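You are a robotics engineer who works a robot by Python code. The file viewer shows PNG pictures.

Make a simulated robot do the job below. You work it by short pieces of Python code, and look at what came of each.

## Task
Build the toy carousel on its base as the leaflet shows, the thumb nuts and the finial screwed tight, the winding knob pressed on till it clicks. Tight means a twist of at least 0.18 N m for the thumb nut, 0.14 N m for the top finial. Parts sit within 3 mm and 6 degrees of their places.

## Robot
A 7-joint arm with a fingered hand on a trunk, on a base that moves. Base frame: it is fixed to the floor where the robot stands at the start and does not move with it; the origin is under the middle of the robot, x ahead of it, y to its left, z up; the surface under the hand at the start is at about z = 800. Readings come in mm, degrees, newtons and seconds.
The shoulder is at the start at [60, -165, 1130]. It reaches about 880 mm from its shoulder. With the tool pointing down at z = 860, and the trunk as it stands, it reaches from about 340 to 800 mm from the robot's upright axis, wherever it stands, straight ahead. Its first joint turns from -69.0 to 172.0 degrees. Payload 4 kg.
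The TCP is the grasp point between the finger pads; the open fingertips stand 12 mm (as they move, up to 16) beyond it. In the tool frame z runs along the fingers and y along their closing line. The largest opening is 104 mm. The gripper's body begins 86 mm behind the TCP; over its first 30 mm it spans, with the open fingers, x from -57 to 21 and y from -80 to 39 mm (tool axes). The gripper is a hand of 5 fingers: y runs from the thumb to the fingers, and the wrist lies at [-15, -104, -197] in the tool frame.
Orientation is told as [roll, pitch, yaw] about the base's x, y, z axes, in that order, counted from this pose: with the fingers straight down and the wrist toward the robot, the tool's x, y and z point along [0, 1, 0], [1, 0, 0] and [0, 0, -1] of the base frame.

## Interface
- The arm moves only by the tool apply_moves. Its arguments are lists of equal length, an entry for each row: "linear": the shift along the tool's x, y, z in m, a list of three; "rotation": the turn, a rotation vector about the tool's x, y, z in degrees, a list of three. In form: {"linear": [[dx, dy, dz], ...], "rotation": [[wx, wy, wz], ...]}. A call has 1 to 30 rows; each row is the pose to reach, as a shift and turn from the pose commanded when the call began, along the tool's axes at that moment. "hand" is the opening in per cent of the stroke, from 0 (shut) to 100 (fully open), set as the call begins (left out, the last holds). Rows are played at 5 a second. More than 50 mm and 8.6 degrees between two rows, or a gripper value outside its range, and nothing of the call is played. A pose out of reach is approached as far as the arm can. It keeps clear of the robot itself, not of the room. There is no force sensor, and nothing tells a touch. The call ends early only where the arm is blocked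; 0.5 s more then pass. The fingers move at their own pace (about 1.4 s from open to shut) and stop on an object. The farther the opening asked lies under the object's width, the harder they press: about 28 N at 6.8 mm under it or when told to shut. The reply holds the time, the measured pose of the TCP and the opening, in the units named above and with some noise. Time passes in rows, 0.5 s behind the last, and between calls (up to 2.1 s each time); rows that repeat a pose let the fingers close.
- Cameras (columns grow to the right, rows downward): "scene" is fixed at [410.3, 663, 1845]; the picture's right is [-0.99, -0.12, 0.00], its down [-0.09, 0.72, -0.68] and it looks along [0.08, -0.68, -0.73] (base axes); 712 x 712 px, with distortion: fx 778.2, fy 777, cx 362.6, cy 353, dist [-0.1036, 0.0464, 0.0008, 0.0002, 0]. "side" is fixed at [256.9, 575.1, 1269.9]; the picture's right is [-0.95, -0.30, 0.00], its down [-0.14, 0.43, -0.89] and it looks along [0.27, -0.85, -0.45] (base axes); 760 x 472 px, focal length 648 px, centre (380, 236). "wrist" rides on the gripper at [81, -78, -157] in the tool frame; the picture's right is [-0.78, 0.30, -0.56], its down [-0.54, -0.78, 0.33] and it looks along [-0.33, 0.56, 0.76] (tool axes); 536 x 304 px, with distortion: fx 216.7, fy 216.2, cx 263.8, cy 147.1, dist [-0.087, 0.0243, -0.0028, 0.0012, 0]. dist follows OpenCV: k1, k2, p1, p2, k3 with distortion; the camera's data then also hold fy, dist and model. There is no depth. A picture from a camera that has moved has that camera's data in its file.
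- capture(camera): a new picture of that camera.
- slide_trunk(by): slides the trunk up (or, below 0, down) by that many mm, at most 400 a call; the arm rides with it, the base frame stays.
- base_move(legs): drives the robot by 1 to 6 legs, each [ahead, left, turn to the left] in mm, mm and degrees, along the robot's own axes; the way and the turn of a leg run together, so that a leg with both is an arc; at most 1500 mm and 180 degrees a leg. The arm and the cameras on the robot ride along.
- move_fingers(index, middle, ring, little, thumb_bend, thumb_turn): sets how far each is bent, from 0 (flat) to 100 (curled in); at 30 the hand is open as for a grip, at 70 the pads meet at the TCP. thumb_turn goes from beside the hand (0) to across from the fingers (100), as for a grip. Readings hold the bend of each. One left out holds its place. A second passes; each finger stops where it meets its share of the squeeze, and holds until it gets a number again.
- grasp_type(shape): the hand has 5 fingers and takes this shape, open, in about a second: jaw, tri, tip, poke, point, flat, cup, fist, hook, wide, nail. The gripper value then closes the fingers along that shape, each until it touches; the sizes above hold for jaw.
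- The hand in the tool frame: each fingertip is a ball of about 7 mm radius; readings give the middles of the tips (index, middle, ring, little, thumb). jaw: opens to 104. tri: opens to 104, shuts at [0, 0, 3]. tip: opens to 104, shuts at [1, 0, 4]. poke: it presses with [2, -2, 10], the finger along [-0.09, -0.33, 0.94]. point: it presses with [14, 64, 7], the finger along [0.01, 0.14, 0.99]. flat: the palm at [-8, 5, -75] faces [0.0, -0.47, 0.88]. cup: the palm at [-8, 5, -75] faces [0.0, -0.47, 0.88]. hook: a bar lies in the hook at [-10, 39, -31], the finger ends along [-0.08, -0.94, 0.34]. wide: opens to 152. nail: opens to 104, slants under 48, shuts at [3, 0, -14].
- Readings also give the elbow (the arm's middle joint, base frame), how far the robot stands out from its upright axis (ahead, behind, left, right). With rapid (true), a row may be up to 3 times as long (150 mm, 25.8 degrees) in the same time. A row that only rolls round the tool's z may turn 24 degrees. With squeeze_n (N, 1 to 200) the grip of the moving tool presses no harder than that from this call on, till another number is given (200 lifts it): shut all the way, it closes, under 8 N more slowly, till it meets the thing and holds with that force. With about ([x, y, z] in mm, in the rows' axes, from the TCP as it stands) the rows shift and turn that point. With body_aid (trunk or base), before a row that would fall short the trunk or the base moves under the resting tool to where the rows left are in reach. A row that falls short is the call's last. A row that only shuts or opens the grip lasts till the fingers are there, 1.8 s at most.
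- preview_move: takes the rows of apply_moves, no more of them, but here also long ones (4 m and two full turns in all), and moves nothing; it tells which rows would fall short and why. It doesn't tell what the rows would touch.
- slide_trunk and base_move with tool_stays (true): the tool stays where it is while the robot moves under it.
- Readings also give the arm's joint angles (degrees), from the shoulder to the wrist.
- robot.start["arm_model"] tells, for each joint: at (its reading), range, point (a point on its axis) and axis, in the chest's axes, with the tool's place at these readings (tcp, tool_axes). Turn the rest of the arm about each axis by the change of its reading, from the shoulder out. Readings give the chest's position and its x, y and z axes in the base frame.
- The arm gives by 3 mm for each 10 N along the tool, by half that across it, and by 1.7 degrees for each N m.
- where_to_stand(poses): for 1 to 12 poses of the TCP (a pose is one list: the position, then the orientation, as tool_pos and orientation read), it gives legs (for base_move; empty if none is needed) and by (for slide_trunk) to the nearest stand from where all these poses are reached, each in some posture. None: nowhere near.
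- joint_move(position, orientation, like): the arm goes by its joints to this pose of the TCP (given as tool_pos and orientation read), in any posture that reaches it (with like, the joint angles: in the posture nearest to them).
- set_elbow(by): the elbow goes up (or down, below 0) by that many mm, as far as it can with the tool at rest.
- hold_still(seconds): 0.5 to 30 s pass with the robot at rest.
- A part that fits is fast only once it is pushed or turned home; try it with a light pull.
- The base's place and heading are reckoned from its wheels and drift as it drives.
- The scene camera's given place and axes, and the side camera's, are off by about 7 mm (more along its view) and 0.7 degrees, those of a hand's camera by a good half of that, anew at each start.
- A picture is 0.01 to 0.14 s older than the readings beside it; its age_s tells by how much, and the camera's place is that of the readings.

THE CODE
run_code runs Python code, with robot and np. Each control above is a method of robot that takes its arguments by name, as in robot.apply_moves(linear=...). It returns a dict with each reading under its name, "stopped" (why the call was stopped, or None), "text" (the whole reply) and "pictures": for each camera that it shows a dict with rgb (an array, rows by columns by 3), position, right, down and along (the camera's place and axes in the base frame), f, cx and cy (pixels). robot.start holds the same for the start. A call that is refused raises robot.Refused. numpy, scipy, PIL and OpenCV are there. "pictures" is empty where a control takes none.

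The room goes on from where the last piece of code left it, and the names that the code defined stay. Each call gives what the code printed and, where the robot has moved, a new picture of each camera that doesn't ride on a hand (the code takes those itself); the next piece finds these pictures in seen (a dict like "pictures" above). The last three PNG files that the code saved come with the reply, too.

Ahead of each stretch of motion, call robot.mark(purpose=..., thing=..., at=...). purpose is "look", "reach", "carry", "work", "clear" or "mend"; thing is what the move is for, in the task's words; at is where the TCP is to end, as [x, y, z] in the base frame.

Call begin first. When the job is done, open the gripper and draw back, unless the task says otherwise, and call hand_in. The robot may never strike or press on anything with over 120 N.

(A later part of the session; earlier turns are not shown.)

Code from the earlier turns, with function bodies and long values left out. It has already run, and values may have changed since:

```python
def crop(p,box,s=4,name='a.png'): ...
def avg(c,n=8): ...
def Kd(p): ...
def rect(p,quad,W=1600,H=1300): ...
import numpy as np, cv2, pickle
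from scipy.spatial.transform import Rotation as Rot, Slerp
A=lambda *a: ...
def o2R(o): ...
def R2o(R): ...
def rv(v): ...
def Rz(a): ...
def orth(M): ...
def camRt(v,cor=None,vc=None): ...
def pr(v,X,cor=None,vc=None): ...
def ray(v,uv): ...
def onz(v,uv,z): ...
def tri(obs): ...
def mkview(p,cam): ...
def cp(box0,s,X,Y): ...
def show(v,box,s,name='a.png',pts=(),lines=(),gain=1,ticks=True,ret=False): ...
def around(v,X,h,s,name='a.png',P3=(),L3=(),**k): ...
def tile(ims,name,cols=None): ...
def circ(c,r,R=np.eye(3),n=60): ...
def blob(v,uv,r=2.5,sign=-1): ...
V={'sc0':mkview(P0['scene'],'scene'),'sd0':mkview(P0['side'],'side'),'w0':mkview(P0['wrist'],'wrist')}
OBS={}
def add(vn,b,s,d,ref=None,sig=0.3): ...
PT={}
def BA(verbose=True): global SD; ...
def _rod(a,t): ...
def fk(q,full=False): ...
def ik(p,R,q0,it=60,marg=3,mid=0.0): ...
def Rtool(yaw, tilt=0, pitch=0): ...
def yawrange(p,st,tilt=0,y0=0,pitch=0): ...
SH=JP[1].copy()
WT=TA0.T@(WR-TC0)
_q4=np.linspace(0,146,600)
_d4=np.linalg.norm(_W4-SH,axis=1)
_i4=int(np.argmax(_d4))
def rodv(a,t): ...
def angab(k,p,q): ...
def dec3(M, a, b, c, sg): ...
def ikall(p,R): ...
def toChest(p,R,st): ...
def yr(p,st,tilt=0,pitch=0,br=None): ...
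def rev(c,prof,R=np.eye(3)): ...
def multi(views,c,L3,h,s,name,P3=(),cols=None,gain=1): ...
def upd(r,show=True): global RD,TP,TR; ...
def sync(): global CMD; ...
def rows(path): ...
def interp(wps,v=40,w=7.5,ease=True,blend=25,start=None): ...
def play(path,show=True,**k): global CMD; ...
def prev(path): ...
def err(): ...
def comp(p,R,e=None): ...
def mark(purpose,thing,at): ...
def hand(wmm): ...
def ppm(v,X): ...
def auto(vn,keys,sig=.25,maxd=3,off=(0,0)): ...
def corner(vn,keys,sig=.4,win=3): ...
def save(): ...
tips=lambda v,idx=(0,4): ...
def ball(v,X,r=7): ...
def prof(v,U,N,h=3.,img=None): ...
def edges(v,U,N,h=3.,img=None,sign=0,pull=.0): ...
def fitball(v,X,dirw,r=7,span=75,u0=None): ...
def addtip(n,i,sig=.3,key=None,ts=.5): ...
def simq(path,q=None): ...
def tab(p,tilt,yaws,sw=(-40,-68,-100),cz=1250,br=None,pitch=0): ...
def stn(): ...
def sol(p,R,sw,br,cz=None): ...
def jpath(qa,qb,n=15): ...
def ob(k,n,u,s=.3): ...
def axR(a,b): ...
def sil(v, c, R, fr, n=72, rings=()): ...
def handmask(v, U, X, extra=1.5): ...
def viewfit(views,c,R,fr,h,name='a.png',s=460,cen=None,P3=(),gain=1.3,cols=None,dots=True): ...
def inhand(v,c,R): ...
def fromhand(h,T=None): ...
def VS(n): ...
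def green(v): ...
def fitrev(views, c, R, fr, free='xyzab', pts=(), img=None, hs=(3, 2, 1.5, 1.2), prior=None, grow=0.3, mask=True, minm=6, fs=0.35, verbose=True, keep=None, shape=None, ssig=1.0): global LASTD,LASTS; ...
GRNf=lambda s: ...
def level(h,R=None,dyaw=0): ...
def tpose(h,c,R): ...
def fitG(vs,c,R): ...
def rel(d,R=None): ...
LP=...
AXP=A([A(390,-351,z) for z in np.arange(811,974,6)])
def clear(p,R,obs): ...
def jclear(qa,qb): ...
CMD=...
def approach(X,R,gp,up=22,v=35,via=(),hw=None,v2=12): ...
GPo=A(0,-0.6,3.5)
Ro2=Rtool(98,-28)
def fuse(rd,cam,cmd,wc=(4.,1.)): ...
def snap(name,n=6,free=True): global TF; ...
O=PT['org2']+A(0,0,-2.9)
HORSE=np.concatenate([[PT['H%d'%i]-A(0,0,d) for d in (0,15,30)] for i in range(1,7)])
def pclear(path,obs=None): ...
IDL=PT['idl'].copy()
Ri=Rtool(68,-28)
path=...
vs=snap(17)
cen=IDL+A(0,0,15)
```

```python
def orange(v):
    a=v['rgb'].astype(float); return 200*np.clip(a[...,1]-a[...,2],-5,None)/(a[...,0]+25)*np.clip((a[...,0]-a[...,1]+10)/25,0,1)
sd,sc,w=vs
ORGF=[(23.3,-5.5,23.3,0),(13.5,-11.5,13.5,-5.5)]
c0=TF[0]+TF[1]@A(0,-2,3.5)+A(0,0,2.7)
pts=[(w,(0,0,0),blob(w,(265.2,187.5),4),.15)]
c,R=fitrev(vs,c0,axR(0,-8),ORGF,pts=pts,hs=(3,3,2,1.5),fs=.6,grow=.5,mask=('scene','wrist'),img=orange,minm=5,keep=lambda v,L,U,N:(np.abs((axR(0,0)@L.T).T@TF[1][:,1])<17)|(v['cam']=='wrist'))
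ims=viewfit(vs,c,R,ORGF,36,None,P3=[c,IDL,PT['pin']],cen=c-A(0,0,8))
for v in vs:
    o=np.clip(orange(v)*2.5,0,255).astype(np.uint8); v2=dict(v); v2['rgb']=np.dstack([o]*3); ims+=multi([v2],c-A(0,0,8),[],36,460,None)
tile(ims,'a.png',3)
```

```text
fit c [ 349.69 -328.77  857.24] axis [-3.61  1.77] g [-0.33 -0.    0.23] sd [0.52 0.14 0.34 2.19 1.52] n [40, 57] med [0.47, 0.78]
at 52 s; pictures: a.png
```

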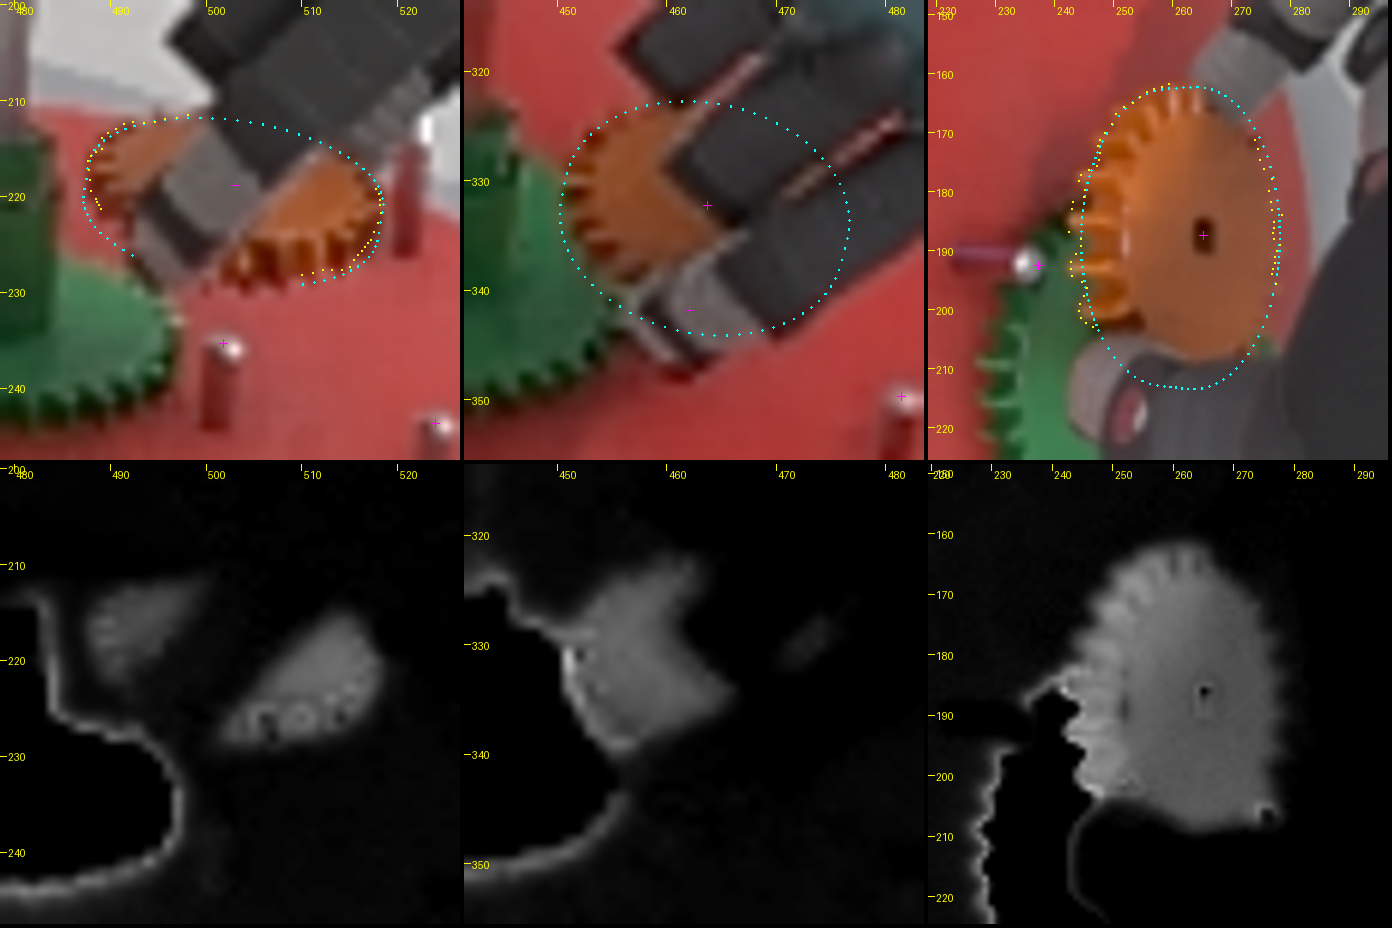

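```python
def fix(c,R,target,dyaw=0,lev=1.):
    # command that takes a held part seen at (c,R) to target, upright
    a=R[:,2]; k=np.cross(a,A(0,0,1.)); Q=Rz(dyaw)@Rot.from_rotvec(k*lev).as_matrix()
    return A(target)+Q@(CMD[0]-c),Q@CMD[1]
def carry(c,R,old):
    Q=CMD[1]@old[1].T; return CMD[0]+Q@(c-old[0]),Q@R
old=CMD; T=fix(c,R,A(IDL[0],IDL[1],839))
play(interp([(T[0]+A(0,0,8),T[1]),T],v=10)); c,R=carry(c,R,old)
vs=snap(18); sd,sc,w=vs
def fitO(vs,c,R):
    w=vs[2]; pts=[(w,(0,0,0),blob(w,blob(w,pr(w,c),4),4),.15)]; print(pts[0][2])
    return fitrev([vs[0],w],c,R,ORGF,pts=pts,hs=(2.5,2,1.5),fs=.6,grow=.5,mask=('wrist',),img=orange,minm=5,prior=[3,3,.7,3,3],keep=lambda v,L,U,N:(np.abs(L@TF[1][:,1])<17)|(v['cam']=='wrist'))
c,R=fitO(vs,c,R)
ims=viewfit(vs,c,R,ORGF,36,None,P3=[c,IDL,PT['pin']],cen=c-A(0,0,8))+multi(vs,c-A(0,0,8),[],36,460,None,gain=1.3)
tile(ims,'a.png',3)
```

```text
t 53.2 pos [ 342.7 -333.3  841.6] ori [-24.1  -0.4  68. ] err [-0.09 -0.3   0.22] [ 0.06 -0.14  0.01] w 38.3 cz 1252.5 q [  20  108  -95  121 -129  -24  142] 
[265.75 187.49]
fit c [ 348.38 -335.38  840.02] axis [-2.86  1.32] g [-0.15  0.33] sd [0.42 0.14 0.31 1.88 1.34] n [40, 60] med [0.28, 0.74]
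at 53 s; pictures: scene, side, a.png
```

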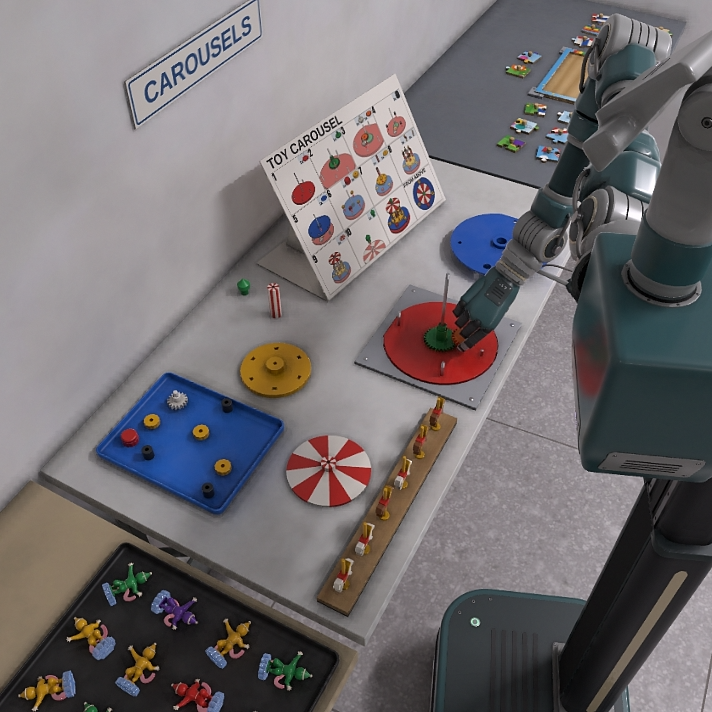

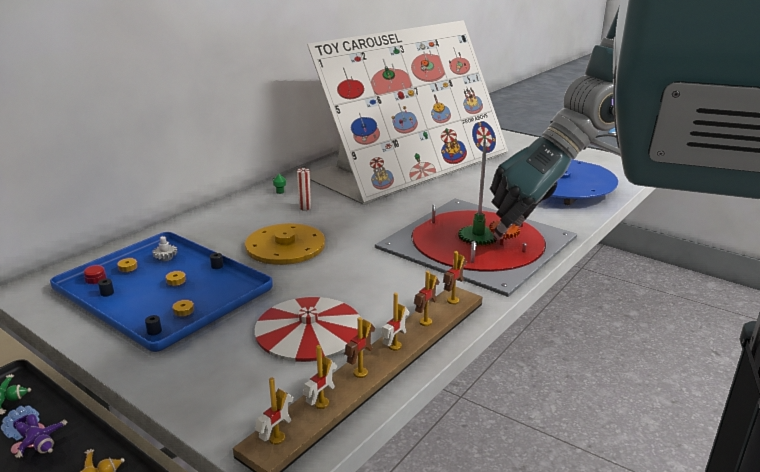

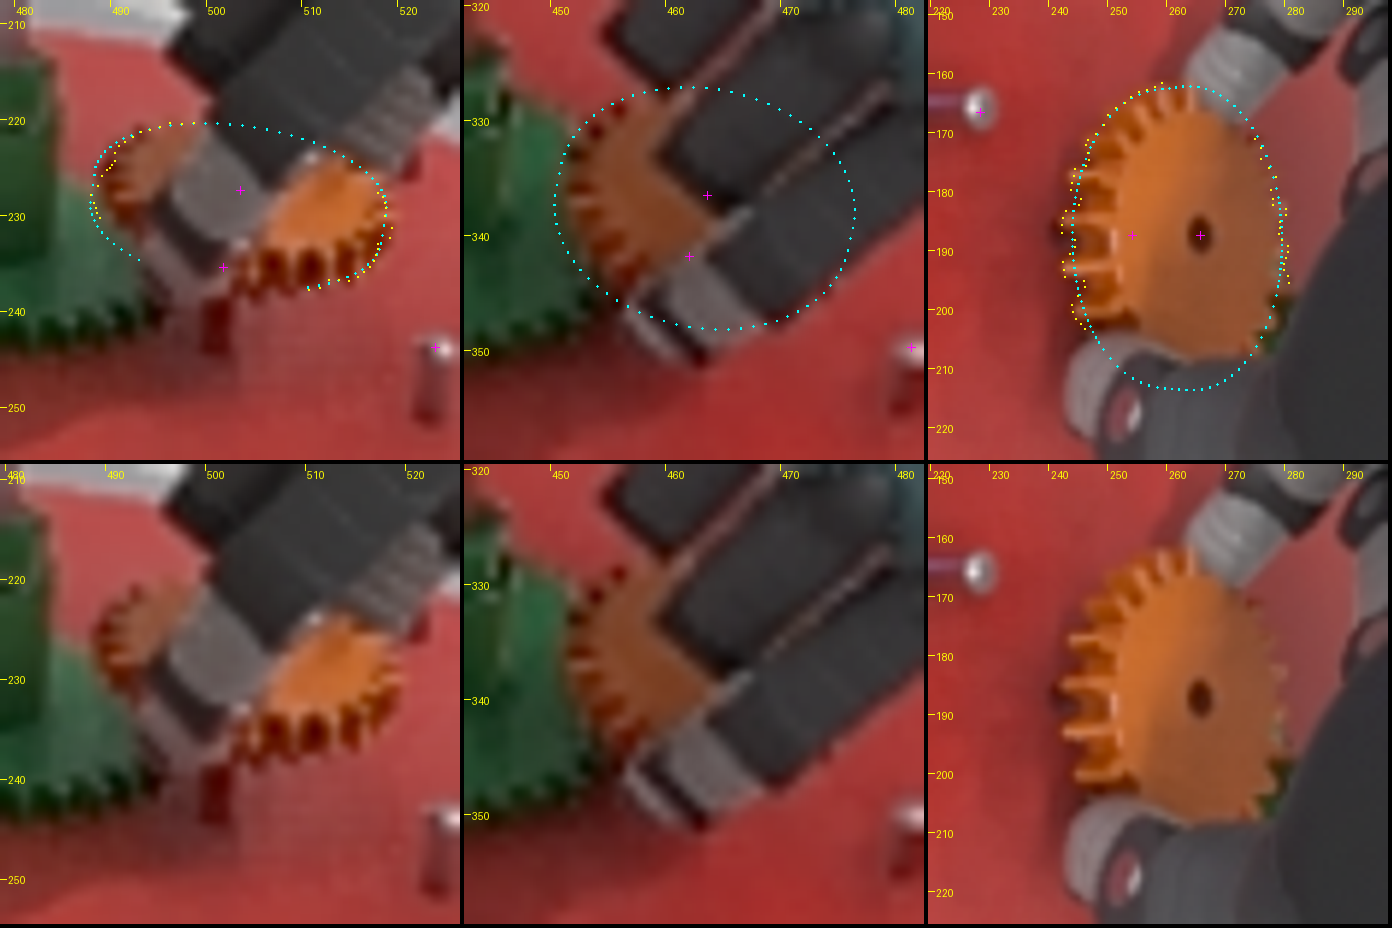

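```python
b=c-11.5*R[:,2]; d=IDL-b; d[2]=0; old=CMD
play([rel(d+A(0,0,-z)) for z in (1,3,5,7,9,10.5)]); c,R=carry(c,R,old); print(c)
vs=snap(19); c,R=fitO(vs,c,R)
ims=viewfit(vs,c,R,ORGF,36,None,P3=[c,IDL,PT['pin']],cen=c-A(0,0,8))+multi(vs,c-A(0,0,8),[],36,460,None,gain=1.3)
tile(ims,'a.png',3)
```

```text
t 54.7 pos [ 343.4 -333.   831.5] ori [-24.1  -0.4  68. ] err [-0.27 -0.21  0.62] [ 0.06 -0.14  0.01] w 38.3 cz 1252.4 q [  20  106  -96  120 -127  -23  141] 
[ 349.25 -335.17  829.52]
[265.86 187.43]
fit c [ 349.91 -335.05  829.27] axis [-3.36  1.71] g [0.01 0.18] sd [0.38 0.14 0.28 1.92 1.28] n [38, 59] med [0.17, 0.84]
at 55 s; pictures: scene, side, a.png
```

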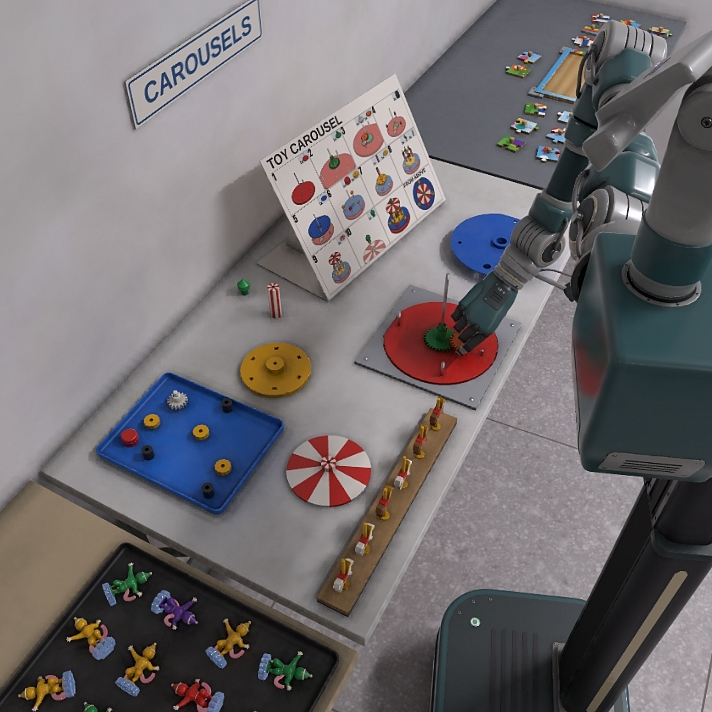

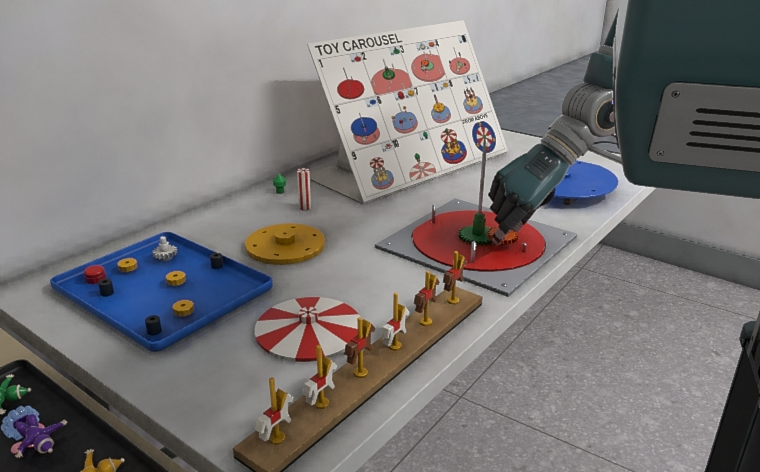

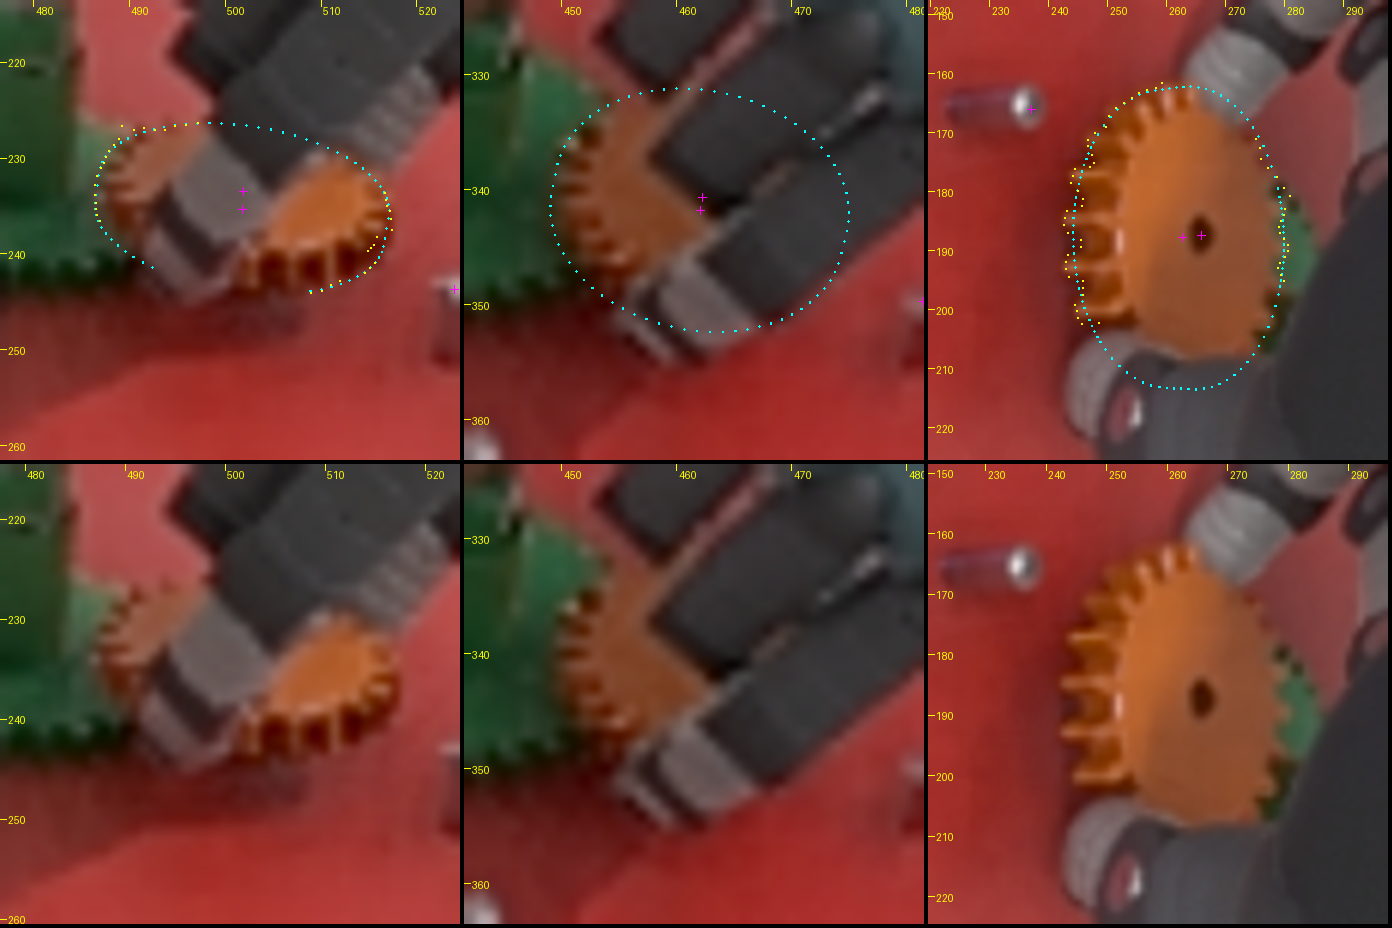

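```python
def turn(P,ang,d=(0,0,0),T=None):
    T=T or CMD; Q=Rz(ang); P=A(P[0],P[1],0); return P+Q@(T[0]-P)+A(d),Q@T[1]
old=CMD
play([turn(IDL,a,(0,0,-z)) for z,a in [(1.5,0),(2.5,6),(3,12),(3.4,5),(3.8,-3),(4.2,-10),(5.2,-4),(6.5,0),(7,0)]]); c,R=carry(c,R,old); print(c)
vs=snap(20); c,R=fitO(vs,c,R)
ims=viewfit(vs,c,R,ORGF,36,None,P3=[c,IDL,PT['pin']],cen=c-A(0,0,2))+multi(vs,c-A(0,0,2),[],36,460,None,gain=1.3)
tile(ims,'a.png',3)
```

```text
t 56.7 pos [ 343.3 -332.7  825.4] ori [-24.1  -0.5  67.9] err [-0.37  0.09  1.52] [ 0.15 -0.18 -0.09] w 38.0 cz 1250.0 q [  14  105  -91  119 -123  -25  138] 
[ 349.91 -335.05  822.27]
[267.68 190.14]
fit c [ 351.05 -337.34  824.07] axis [1.05 2.39] g [-0.31  0.33] sd [0.48 0.14 0.33 1.76 1.4 ] n [38, 53] med [0.42, 1.02]
at 57 s; pictures: scene, side, a.png
```

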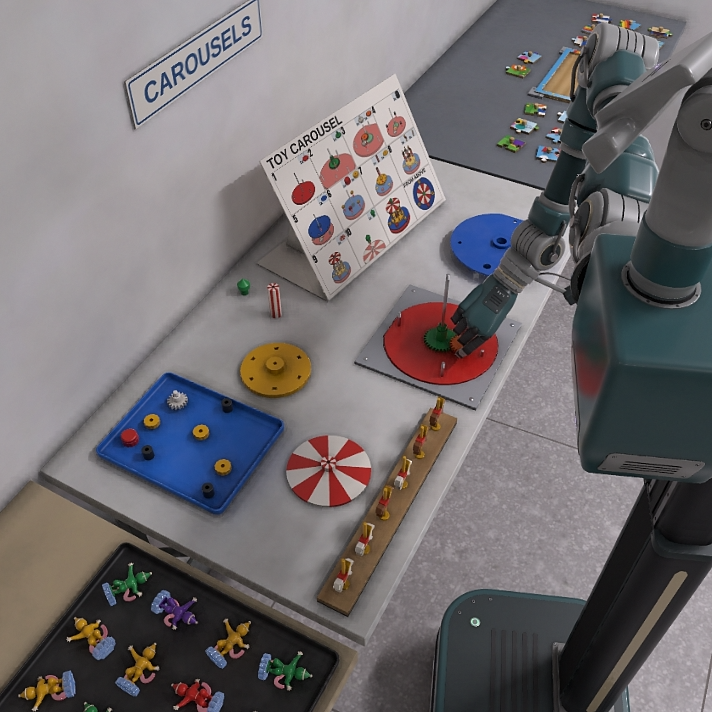

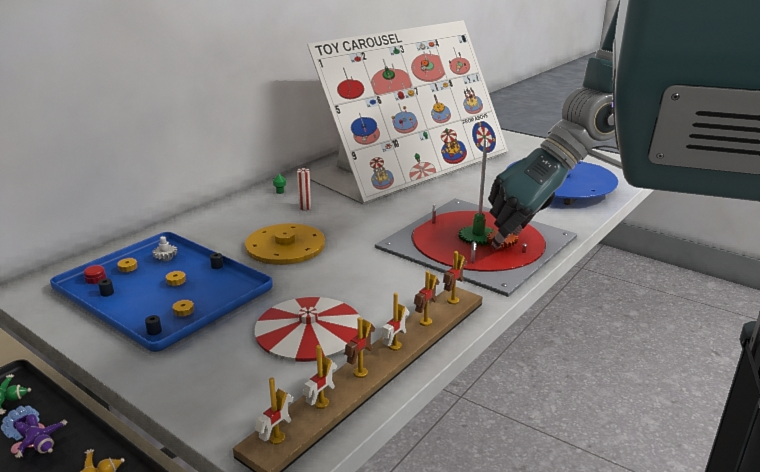

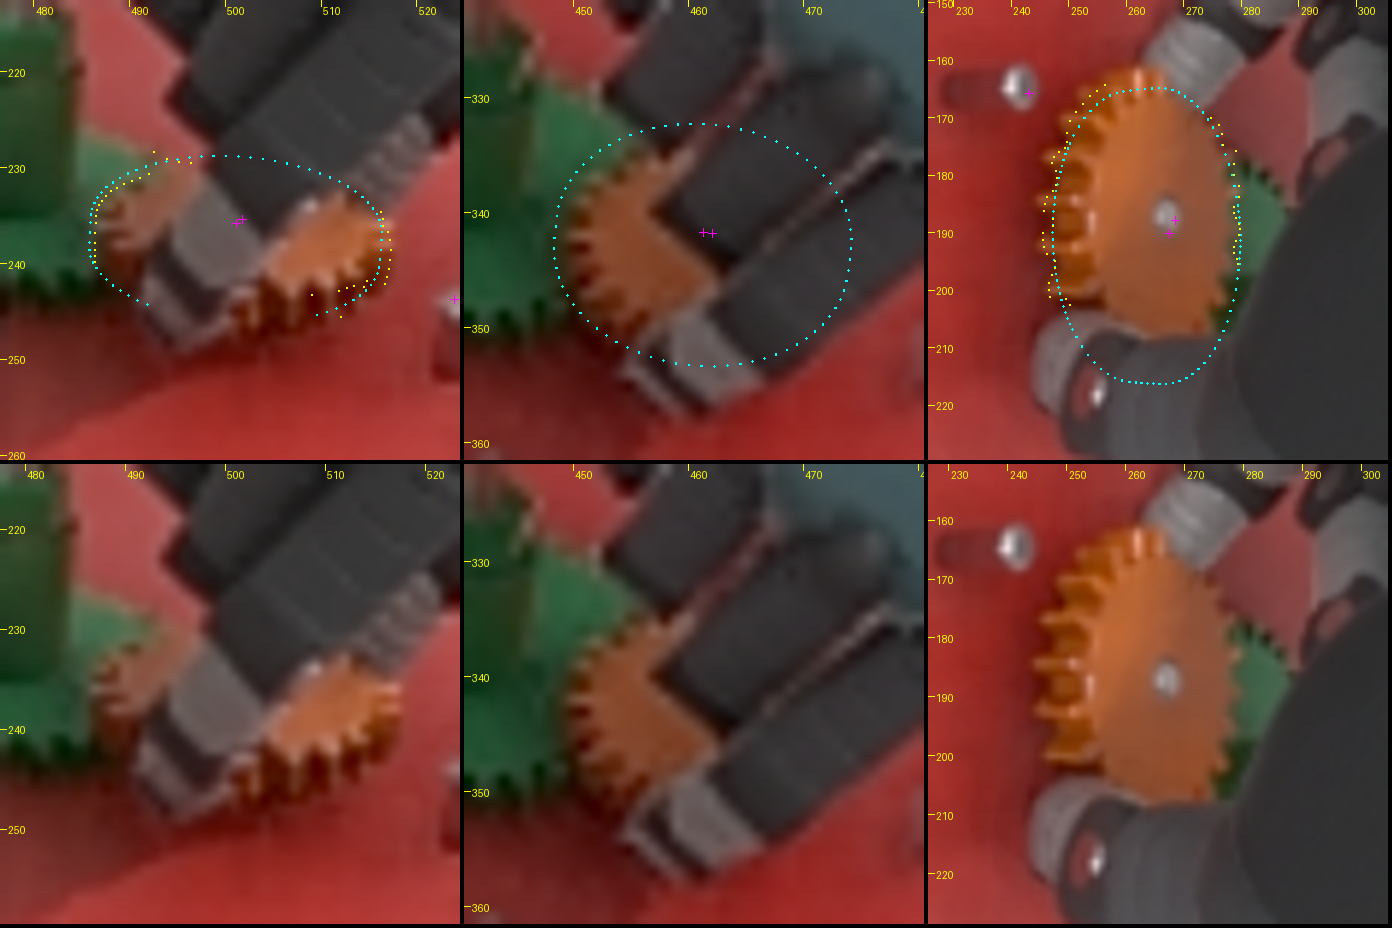

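```python
mark('clear','orange gear',(335,-300,890))
z=CMD[1][:,2]
play([CMD,CMD]+interp([rel(-22*z),(A(335,-300,890),Rtool(62,-24))],v=25),hand=hand(55))
vs=snap(21)
tile(multi(vs,IDL,[],70,600,None,P3=[IDL,PT['pin']],gain=1.2),'a.png',2)
WH=PT['wht']+A(0,0,-14.5); Rw=Rtool(40,-15); GPw=A(0.3,-1.5,3.5)
path=interp([(A(420,-205,930),Rtool(55,-20)),(A(740,-150,905),Rw),(WH-Rw@GPw+A(0,0,32),Rw)],v=45)
print(len(path),pclear(path)); r=prev(path)
if 'every row' in r['text']:
    mark('reach','white gear',WH); play(path,hand=hand(30))
    vs=snap(22)
    tile(multi(vs,WH,[],40,600,None,P3=[PT['wht']],gain=1.2),'b.png',2)
```

```text
t 59.5 pos [ 334.5 -300.6  890.4] ori [-24.    0.2  62. ] err [-0.5 -0.6  0.4] [-0.18  0.09  0.  ] w 56.0 cz 1254.0 q [  25  116  -98  134 -109  -19  126] 
14 {'leaf': 256, 'axle': 58, 'horse': 61}
would fall short: row 3, 4 (row 3: joint 4 at its end (1 is at the shoulder); short by 18.0 mm and 1.0 degrees; another posture of the arm reaches the last pose; with body_aid the robot looks for a place from which the rows are in reach)
fingertips at the last pose, as now bent (base frame): [[855.0, -118.0, 859.0], [823.0, -139.0, 910.0], [829.0, -152.0, 922.0], [833.0, -159.0, 932.0], [800.0, -163.0, 860.0]]
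at 59 s; pictures: scene, side, a.png
```

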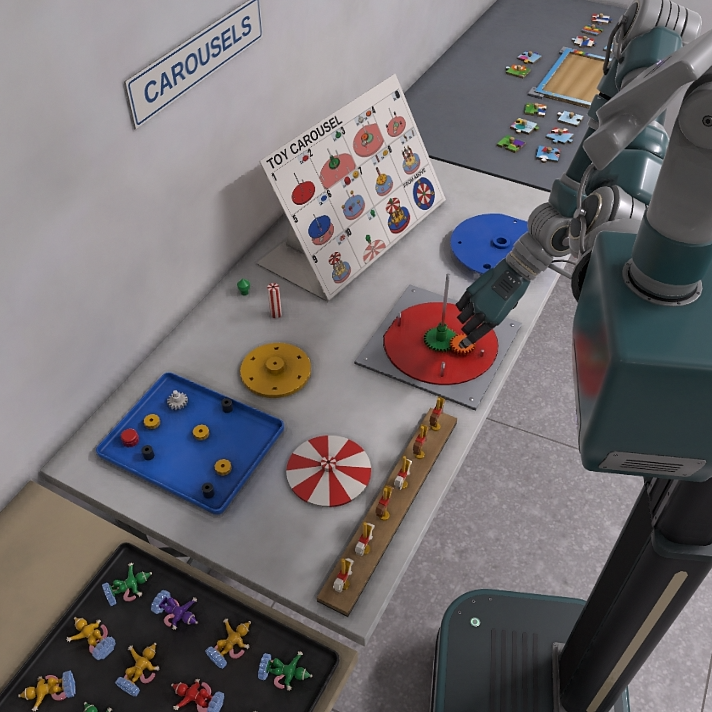

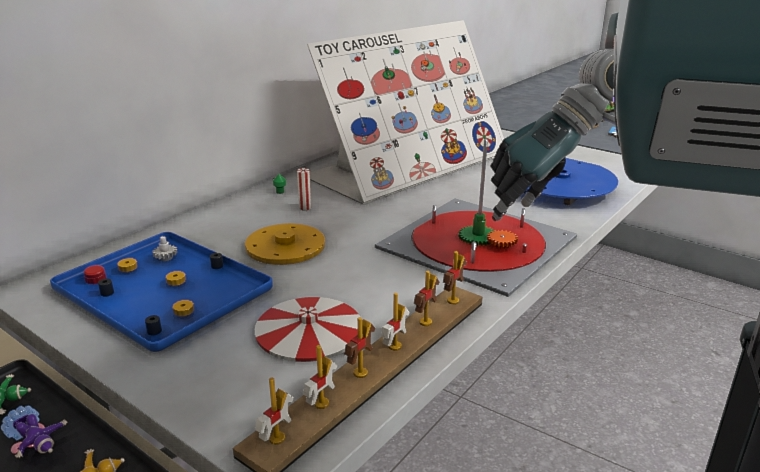

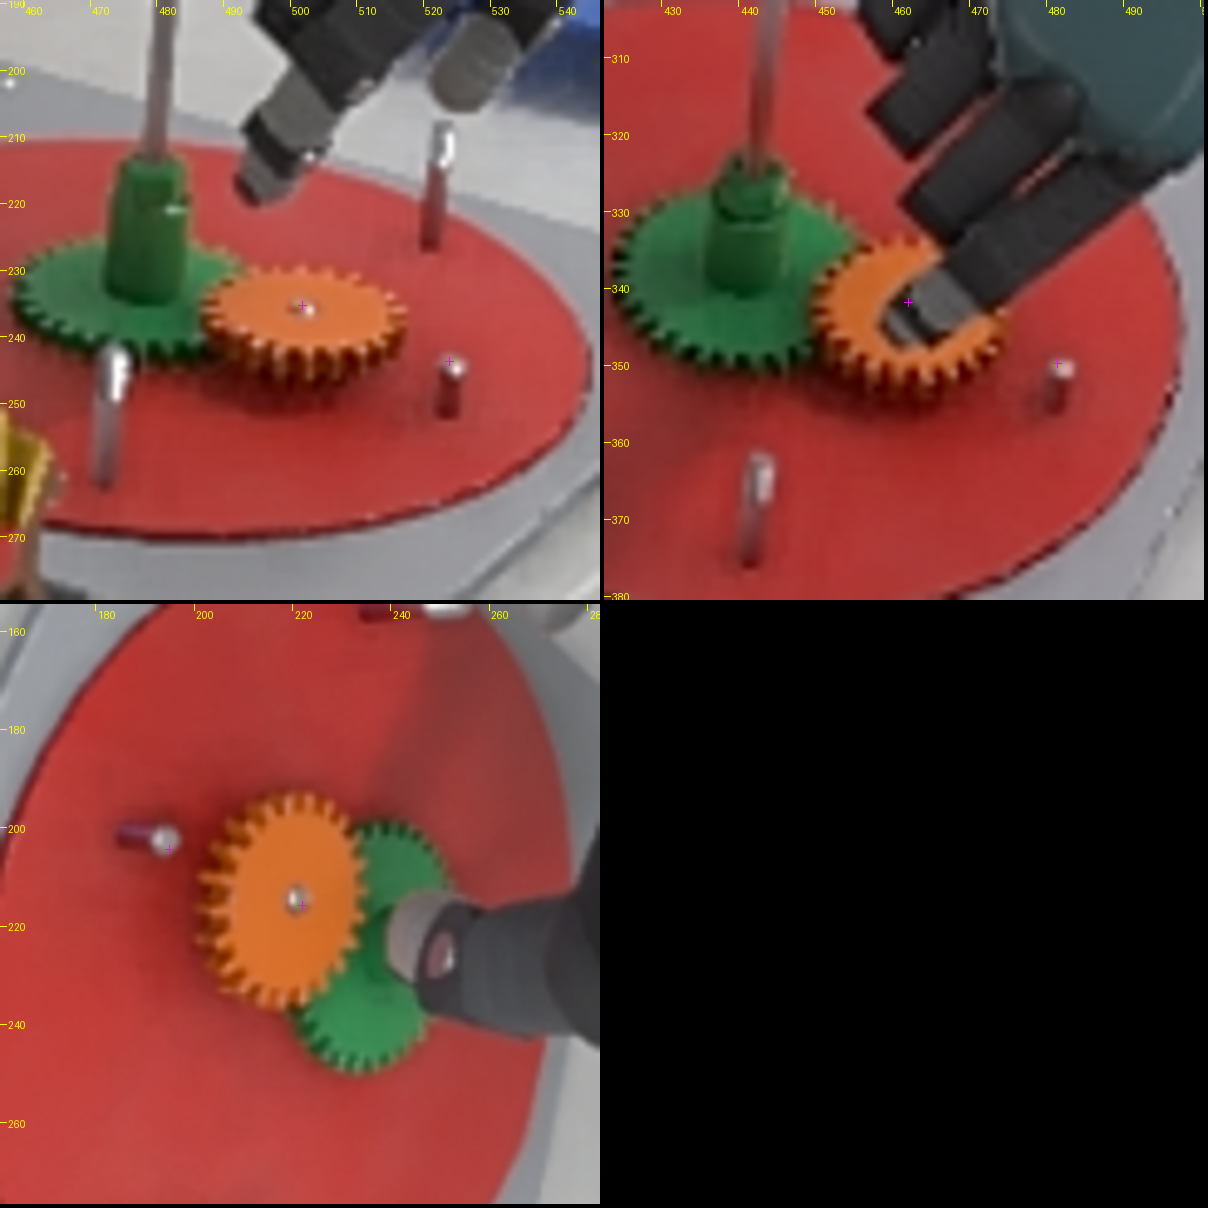

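```python
def q4max(path):
    c=A(RD['chest position']); d=[np.linalg.norm(p+R@WT-c-SH) for p,R in path]; return round(float(np.interp(-min(d),-_d4[_i4:],_q4[_i4:]))),round(max(d))
path=interp([(A(365,-255,905),Rtool(68,-15)),(A(440,-225,915),Rtool(65,-10)),(A(740,-150,905),Rw),(WH-Rw@GPw+A(0,0,32),Rw)],v=45)
print(len(path),pclear(path),q4max(path)); r=prev(path)
if 'every row' in r['text'] and min(pclear(path).values())>20:
    mark('reach','white gear',WH); play(path,hand=hand(30))
    vs=snap(22)
    tile(multi(vs,WH,[],40,600,None,P3=[PT['wht']],gain=1.2),'b.png',2)
```

```text
14 {'leaf': 241, 'axle': 50, 'horse': 64} (136, 575)
every row is in reach
fingertips at the last pose, as now bent (base frame): [[855.0, -118.0, 859.0], [823.0, -139.0, 910.0], [829.0, -152.0, 922.0], [833.0, -159.0, 932.0], [800.0, -163.0, 860.0]]
t 64.4 pos [ 827.3 -139.5  863.3] ori [-15.    0.   39.9] err [-0.18  0.09  0.64] [ 0.  -0.  -0.1] w 32.0 cz 1252.1 q [  43   26  -35   68 -137   57  153]
at 64 s; pictures: scene, side, b.png
```

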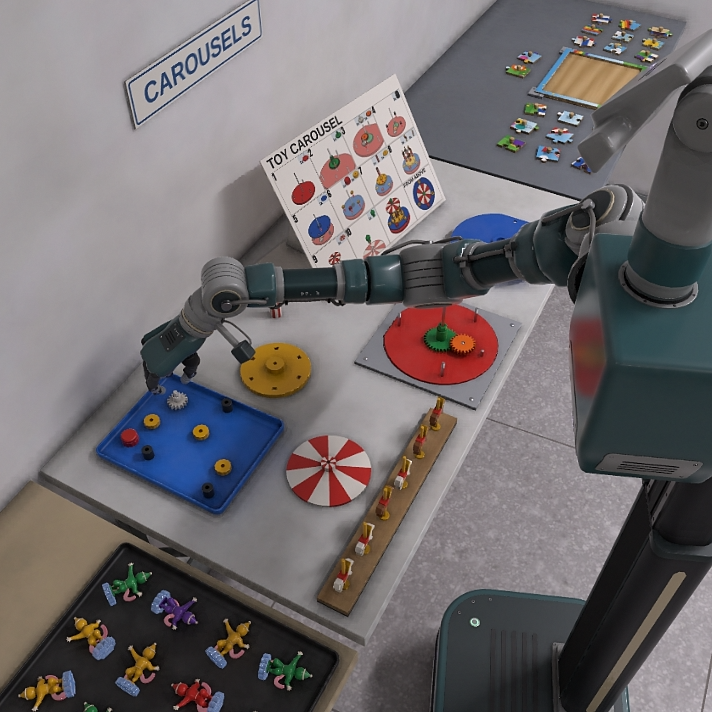

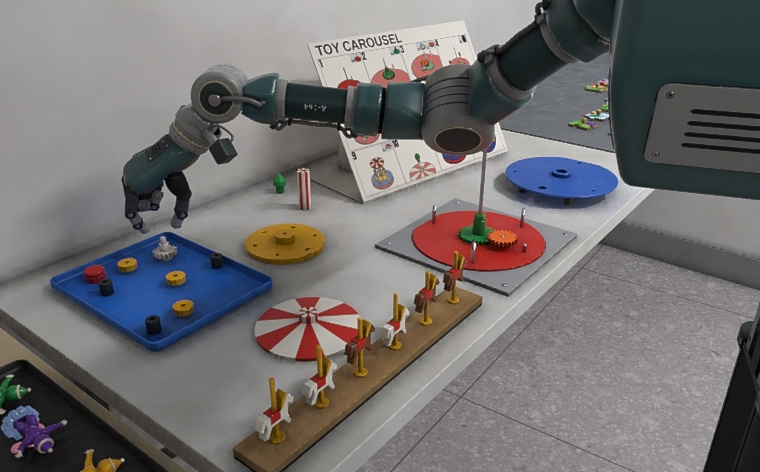

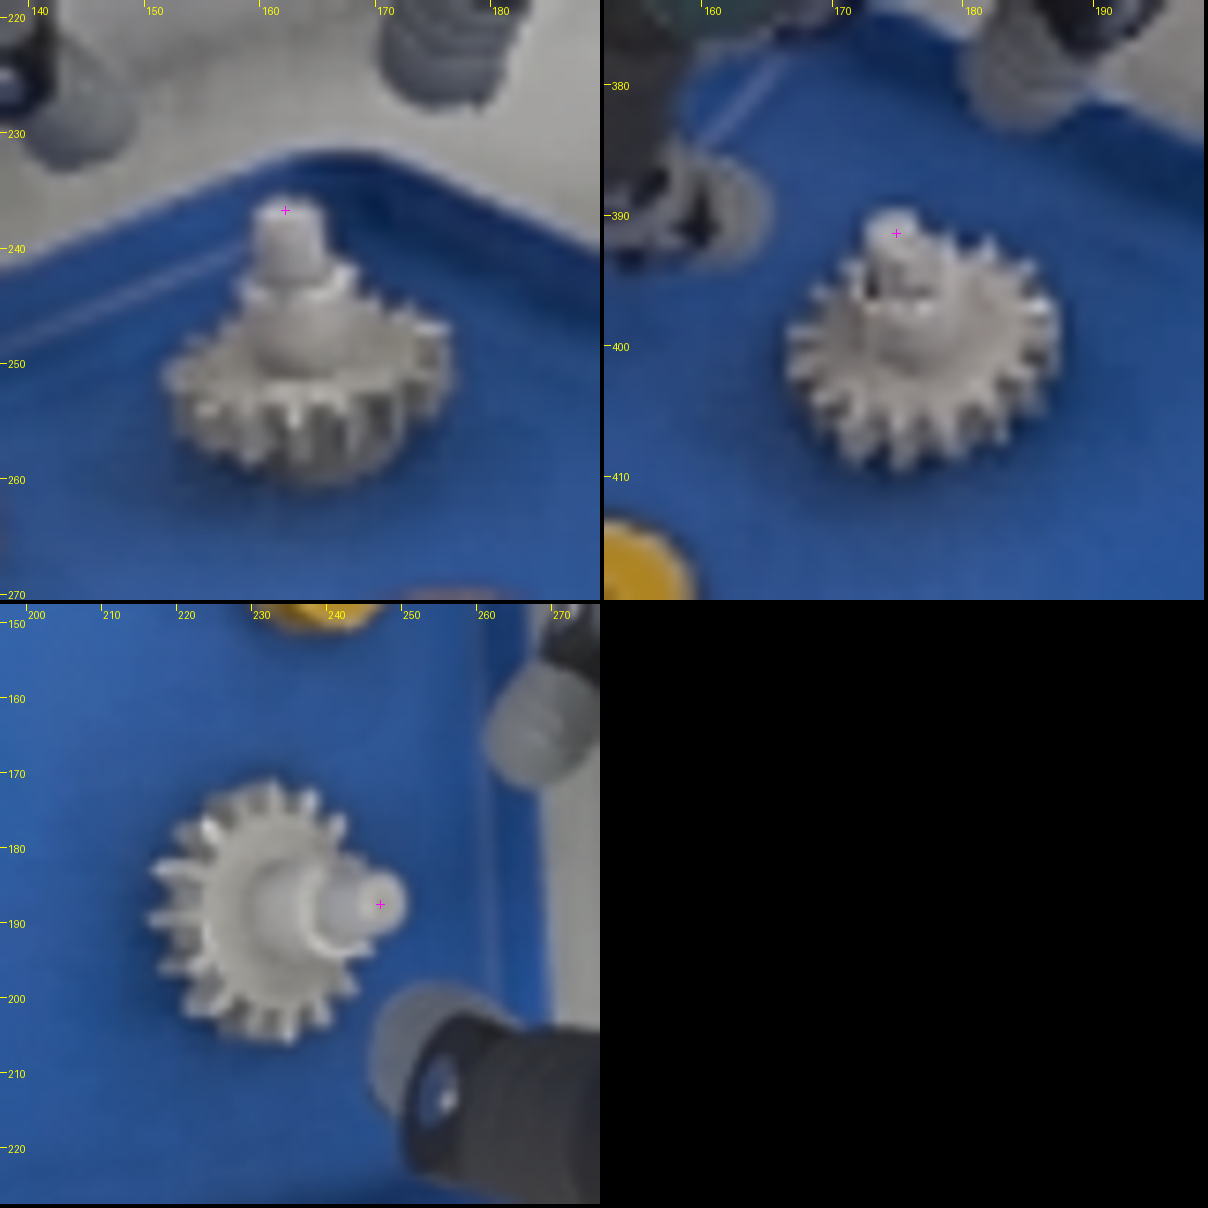

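```python
print(RD['elbow'], np.linalg.norm(A(RD['elbow'])-PT['tip']))
def white(v):
    a=v['rgb'].astype(float); return 1.0*a.min(2)-0.6*(a.max(2)-a.min(2))
WHF=lambda s:[(s[0],0,s[0],s[1]),(s[2],s[1],s[2],12),(6.5,12,6.5,s[3]),(4,s[3],4,s[4])]
c=PT['wht']-A(0,0,34)
c,R=fitrev(vs,c,np.eye(3),WHF,free='xyz',shape=[10,6.5,17,24,34],img=white,hs=(2.5,2,1.5),fs=.5,grow=.4,prior=[2,2,.6,1,1])
viewfit(vs,c,R,WHF(LASTS),28,'a.png',P3=[c]); WHS=LASTS.copy(); cW=c.copy()
```

```text
[411.9, -262.8, 1037.5] 111.19643669417336
fit c [ 827.26 -141.09  807.63] axis [0. 0.] g [ 0.14 -0.12  0.02] sd [0.22 0.18 0.3 ] n [142, 89, 107] med [0.25, 0.19, 0.29] shape [10.52  7.79 17.25 24.13 33.53]
at 64 s; pictures: a.png
```

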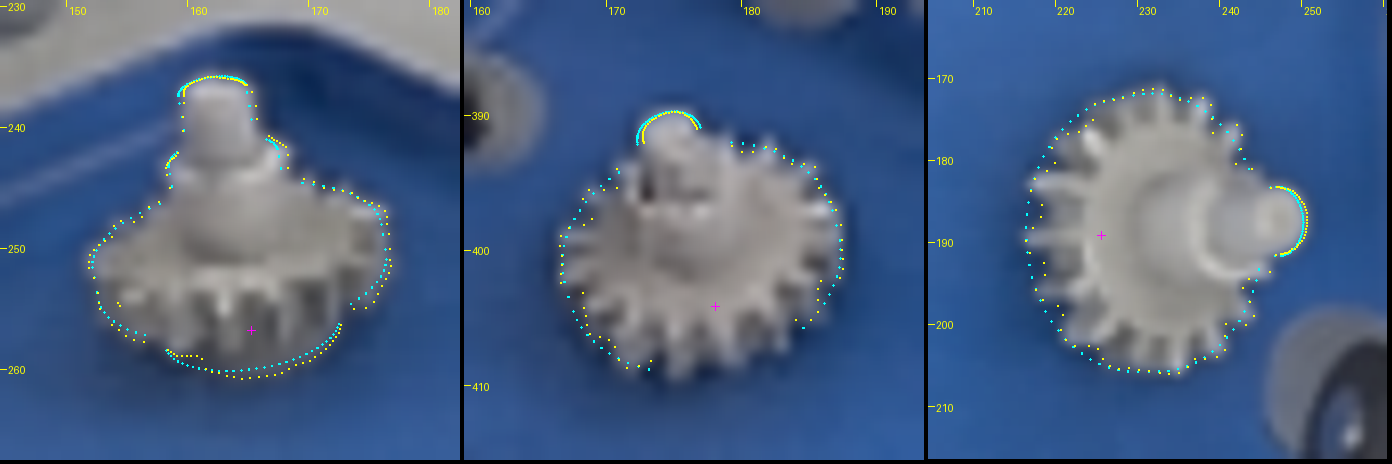

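```python
WH=cW+A(0,0,20); Rw=Rtool(58,-15)
play(interp([(WH-Rw@GPw+A(0,0,16),Rtool(55,-15)),(WH-Rw@GPw,Rw)],v=14)); print(RD['elbow'])
r=robot.set_elbow(by=110); upd(r); print(RD['elbow'])
vs=snap(23)
ims=[around(v,WH,h,s,ret=True,L3=[ball(v,t) for t in tips(v)],P3=[cW+A(0,0,33.5)],gain=1.3) for v,h,s in zip(vs,(25,20,40),(9.2,11.5,5.75))]; tile(ims,'b.png')
```

```text
t 65.8 pos [ 827.9 -140.7  831.5] ori [-14.9   0.1  58. ] err [ 0.36 -1.21  0.42] [-0.03  0.14 -0.  ] w 32.0 cz 1252.1 q [  45   25  -35   57 -119   56  122] 
[424.4, -259.1, 1045.3]
t 67.6 pos [ 828.3 -141.2  831.8] ori [-14.8   0.1  57.8] err [ 0.76 -1.71  0.72] [ 0.02  0.22 -0.2 ] w 32.0 cz 1251.3 q [ 70  35 -95  57 -75  30 127] 
[457.6, -305.1, 1151.5]
at 68 s; pictures: scene, side, b.png
```

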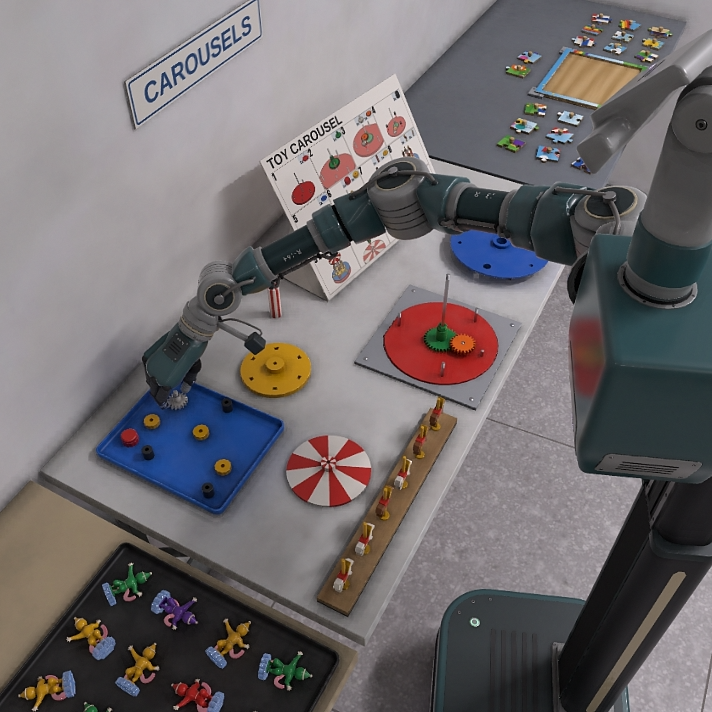

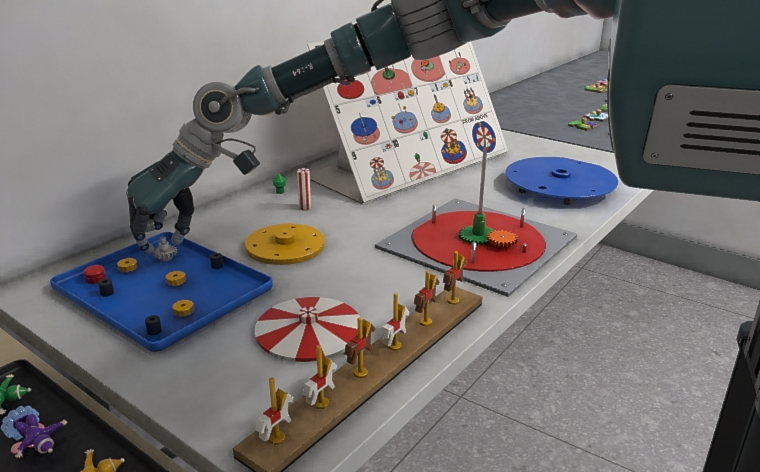

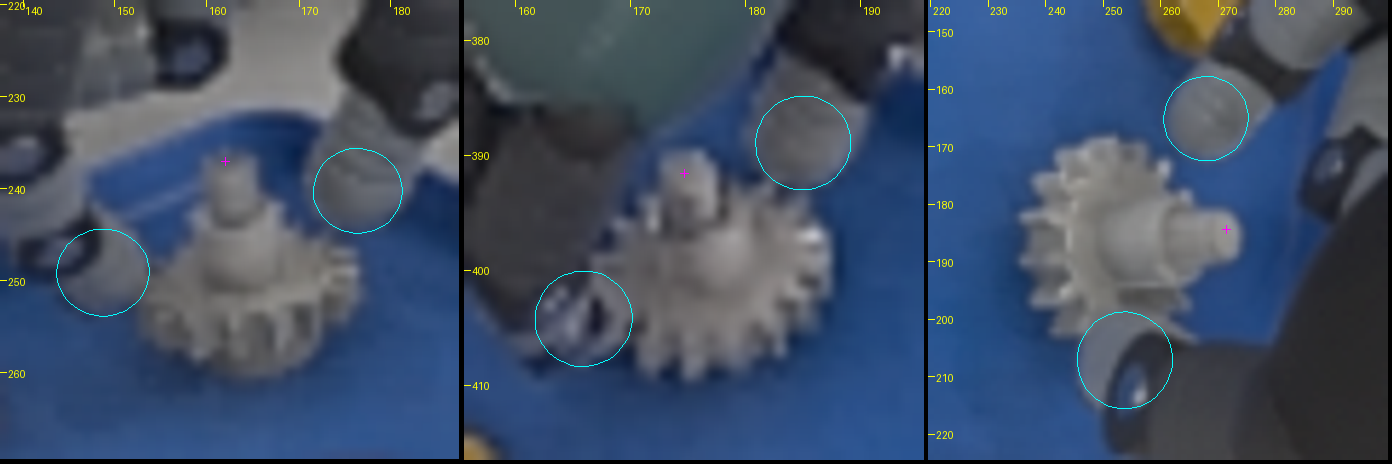

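```python
play([CMD],hand=0,squeeze_n=15); print(RD['fingertips'])
PIN=PT['pin'].copy(); Ri=Rtool(52,-15)
path=interp([rel((0,0,25)),(A(740,-150,905),Rtool(62,-15)),(A(440,-225,925),Rtool(65,-10)),(A(350,-262,905),Rtool(60,-12)),(A(PIN[0],PIN[1],862)-Ri@GPw,Ri)],v=42)
print(len(path),pclear(path),q4max(path)); r=prev(path)
if 'every row' in r['text'] and min(pclear(path).values())>15:
    mark('carry','white gear',(PIN[0],PIN[1],835)); play(path); print(RD['elbow'])
    vs=snap(24)
    c=TF[0]+TF[1]@GPw-A(0,0,20)
    c,R=fitrev(vs,c,np.eye(3),WHF(WHS),img=white,hs=(3,2.5,2,1.5),fs=.5,grow=.3,prior=[2,2,1,4,4])
    ims=viewfit(vs,c,R,WHF(WHS),36,None,P3=[c,PIN],cen=c)+multi(vs,c,[],36,460,None,gain=1.2); tile(ims,'a.png',3)
```

```text
t 70.3 pos [ 827.9 -140.9  831.8] ori [-14.8   0.1  57.8] err [ 0.36 -1.41  0.72] [ 0.02  0.22 -0.2 ] w 10.3 cz 1251.3 q [ 70  35 -95  57 -75  31 127] 
[[0.8, 10.3, 4.0], [-8.2, -2.8, -58.2], [-23.9, -5.7, -65.2], [-36.5, -6.5, -69.0], [0.2, -11.8, 3.2]]
16 {'leaf': 228, 'axle': 37, 'horse': 69} (138, 594)
every row is in reach
fingertips at the last pose, as now bent (base frame): [[322.0, -312.0, 861.0], [307.0, -319.0, 924.0], [317.0, -330.0, 935.0], [324.0, -337.0, 942.0], [308.0, -331.0, 863.0]]
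t 74.7 pos [ 316.7 -323.5  864.3] ori [-14.9  -0.2  52. ] err [ 2.06 -2.5  -1.16] [ 0.22 -0.04  0.  ] w 11.7 cz 1251.4 q [  82  130 -131  129  -71   22   89] 
[-18.9, -395.4, 1266.8]
fit c [ 314.97 -321.12  839.05] axis [ 3.71 -3.56] g [0.04 0.07 0.23] sd [0.49 0.43 0.32 1.14 1.59] n [66, 19, 71] med [0.32, 0.26, 0.29]
at 75 s; pictures: scene, side, a.png
```

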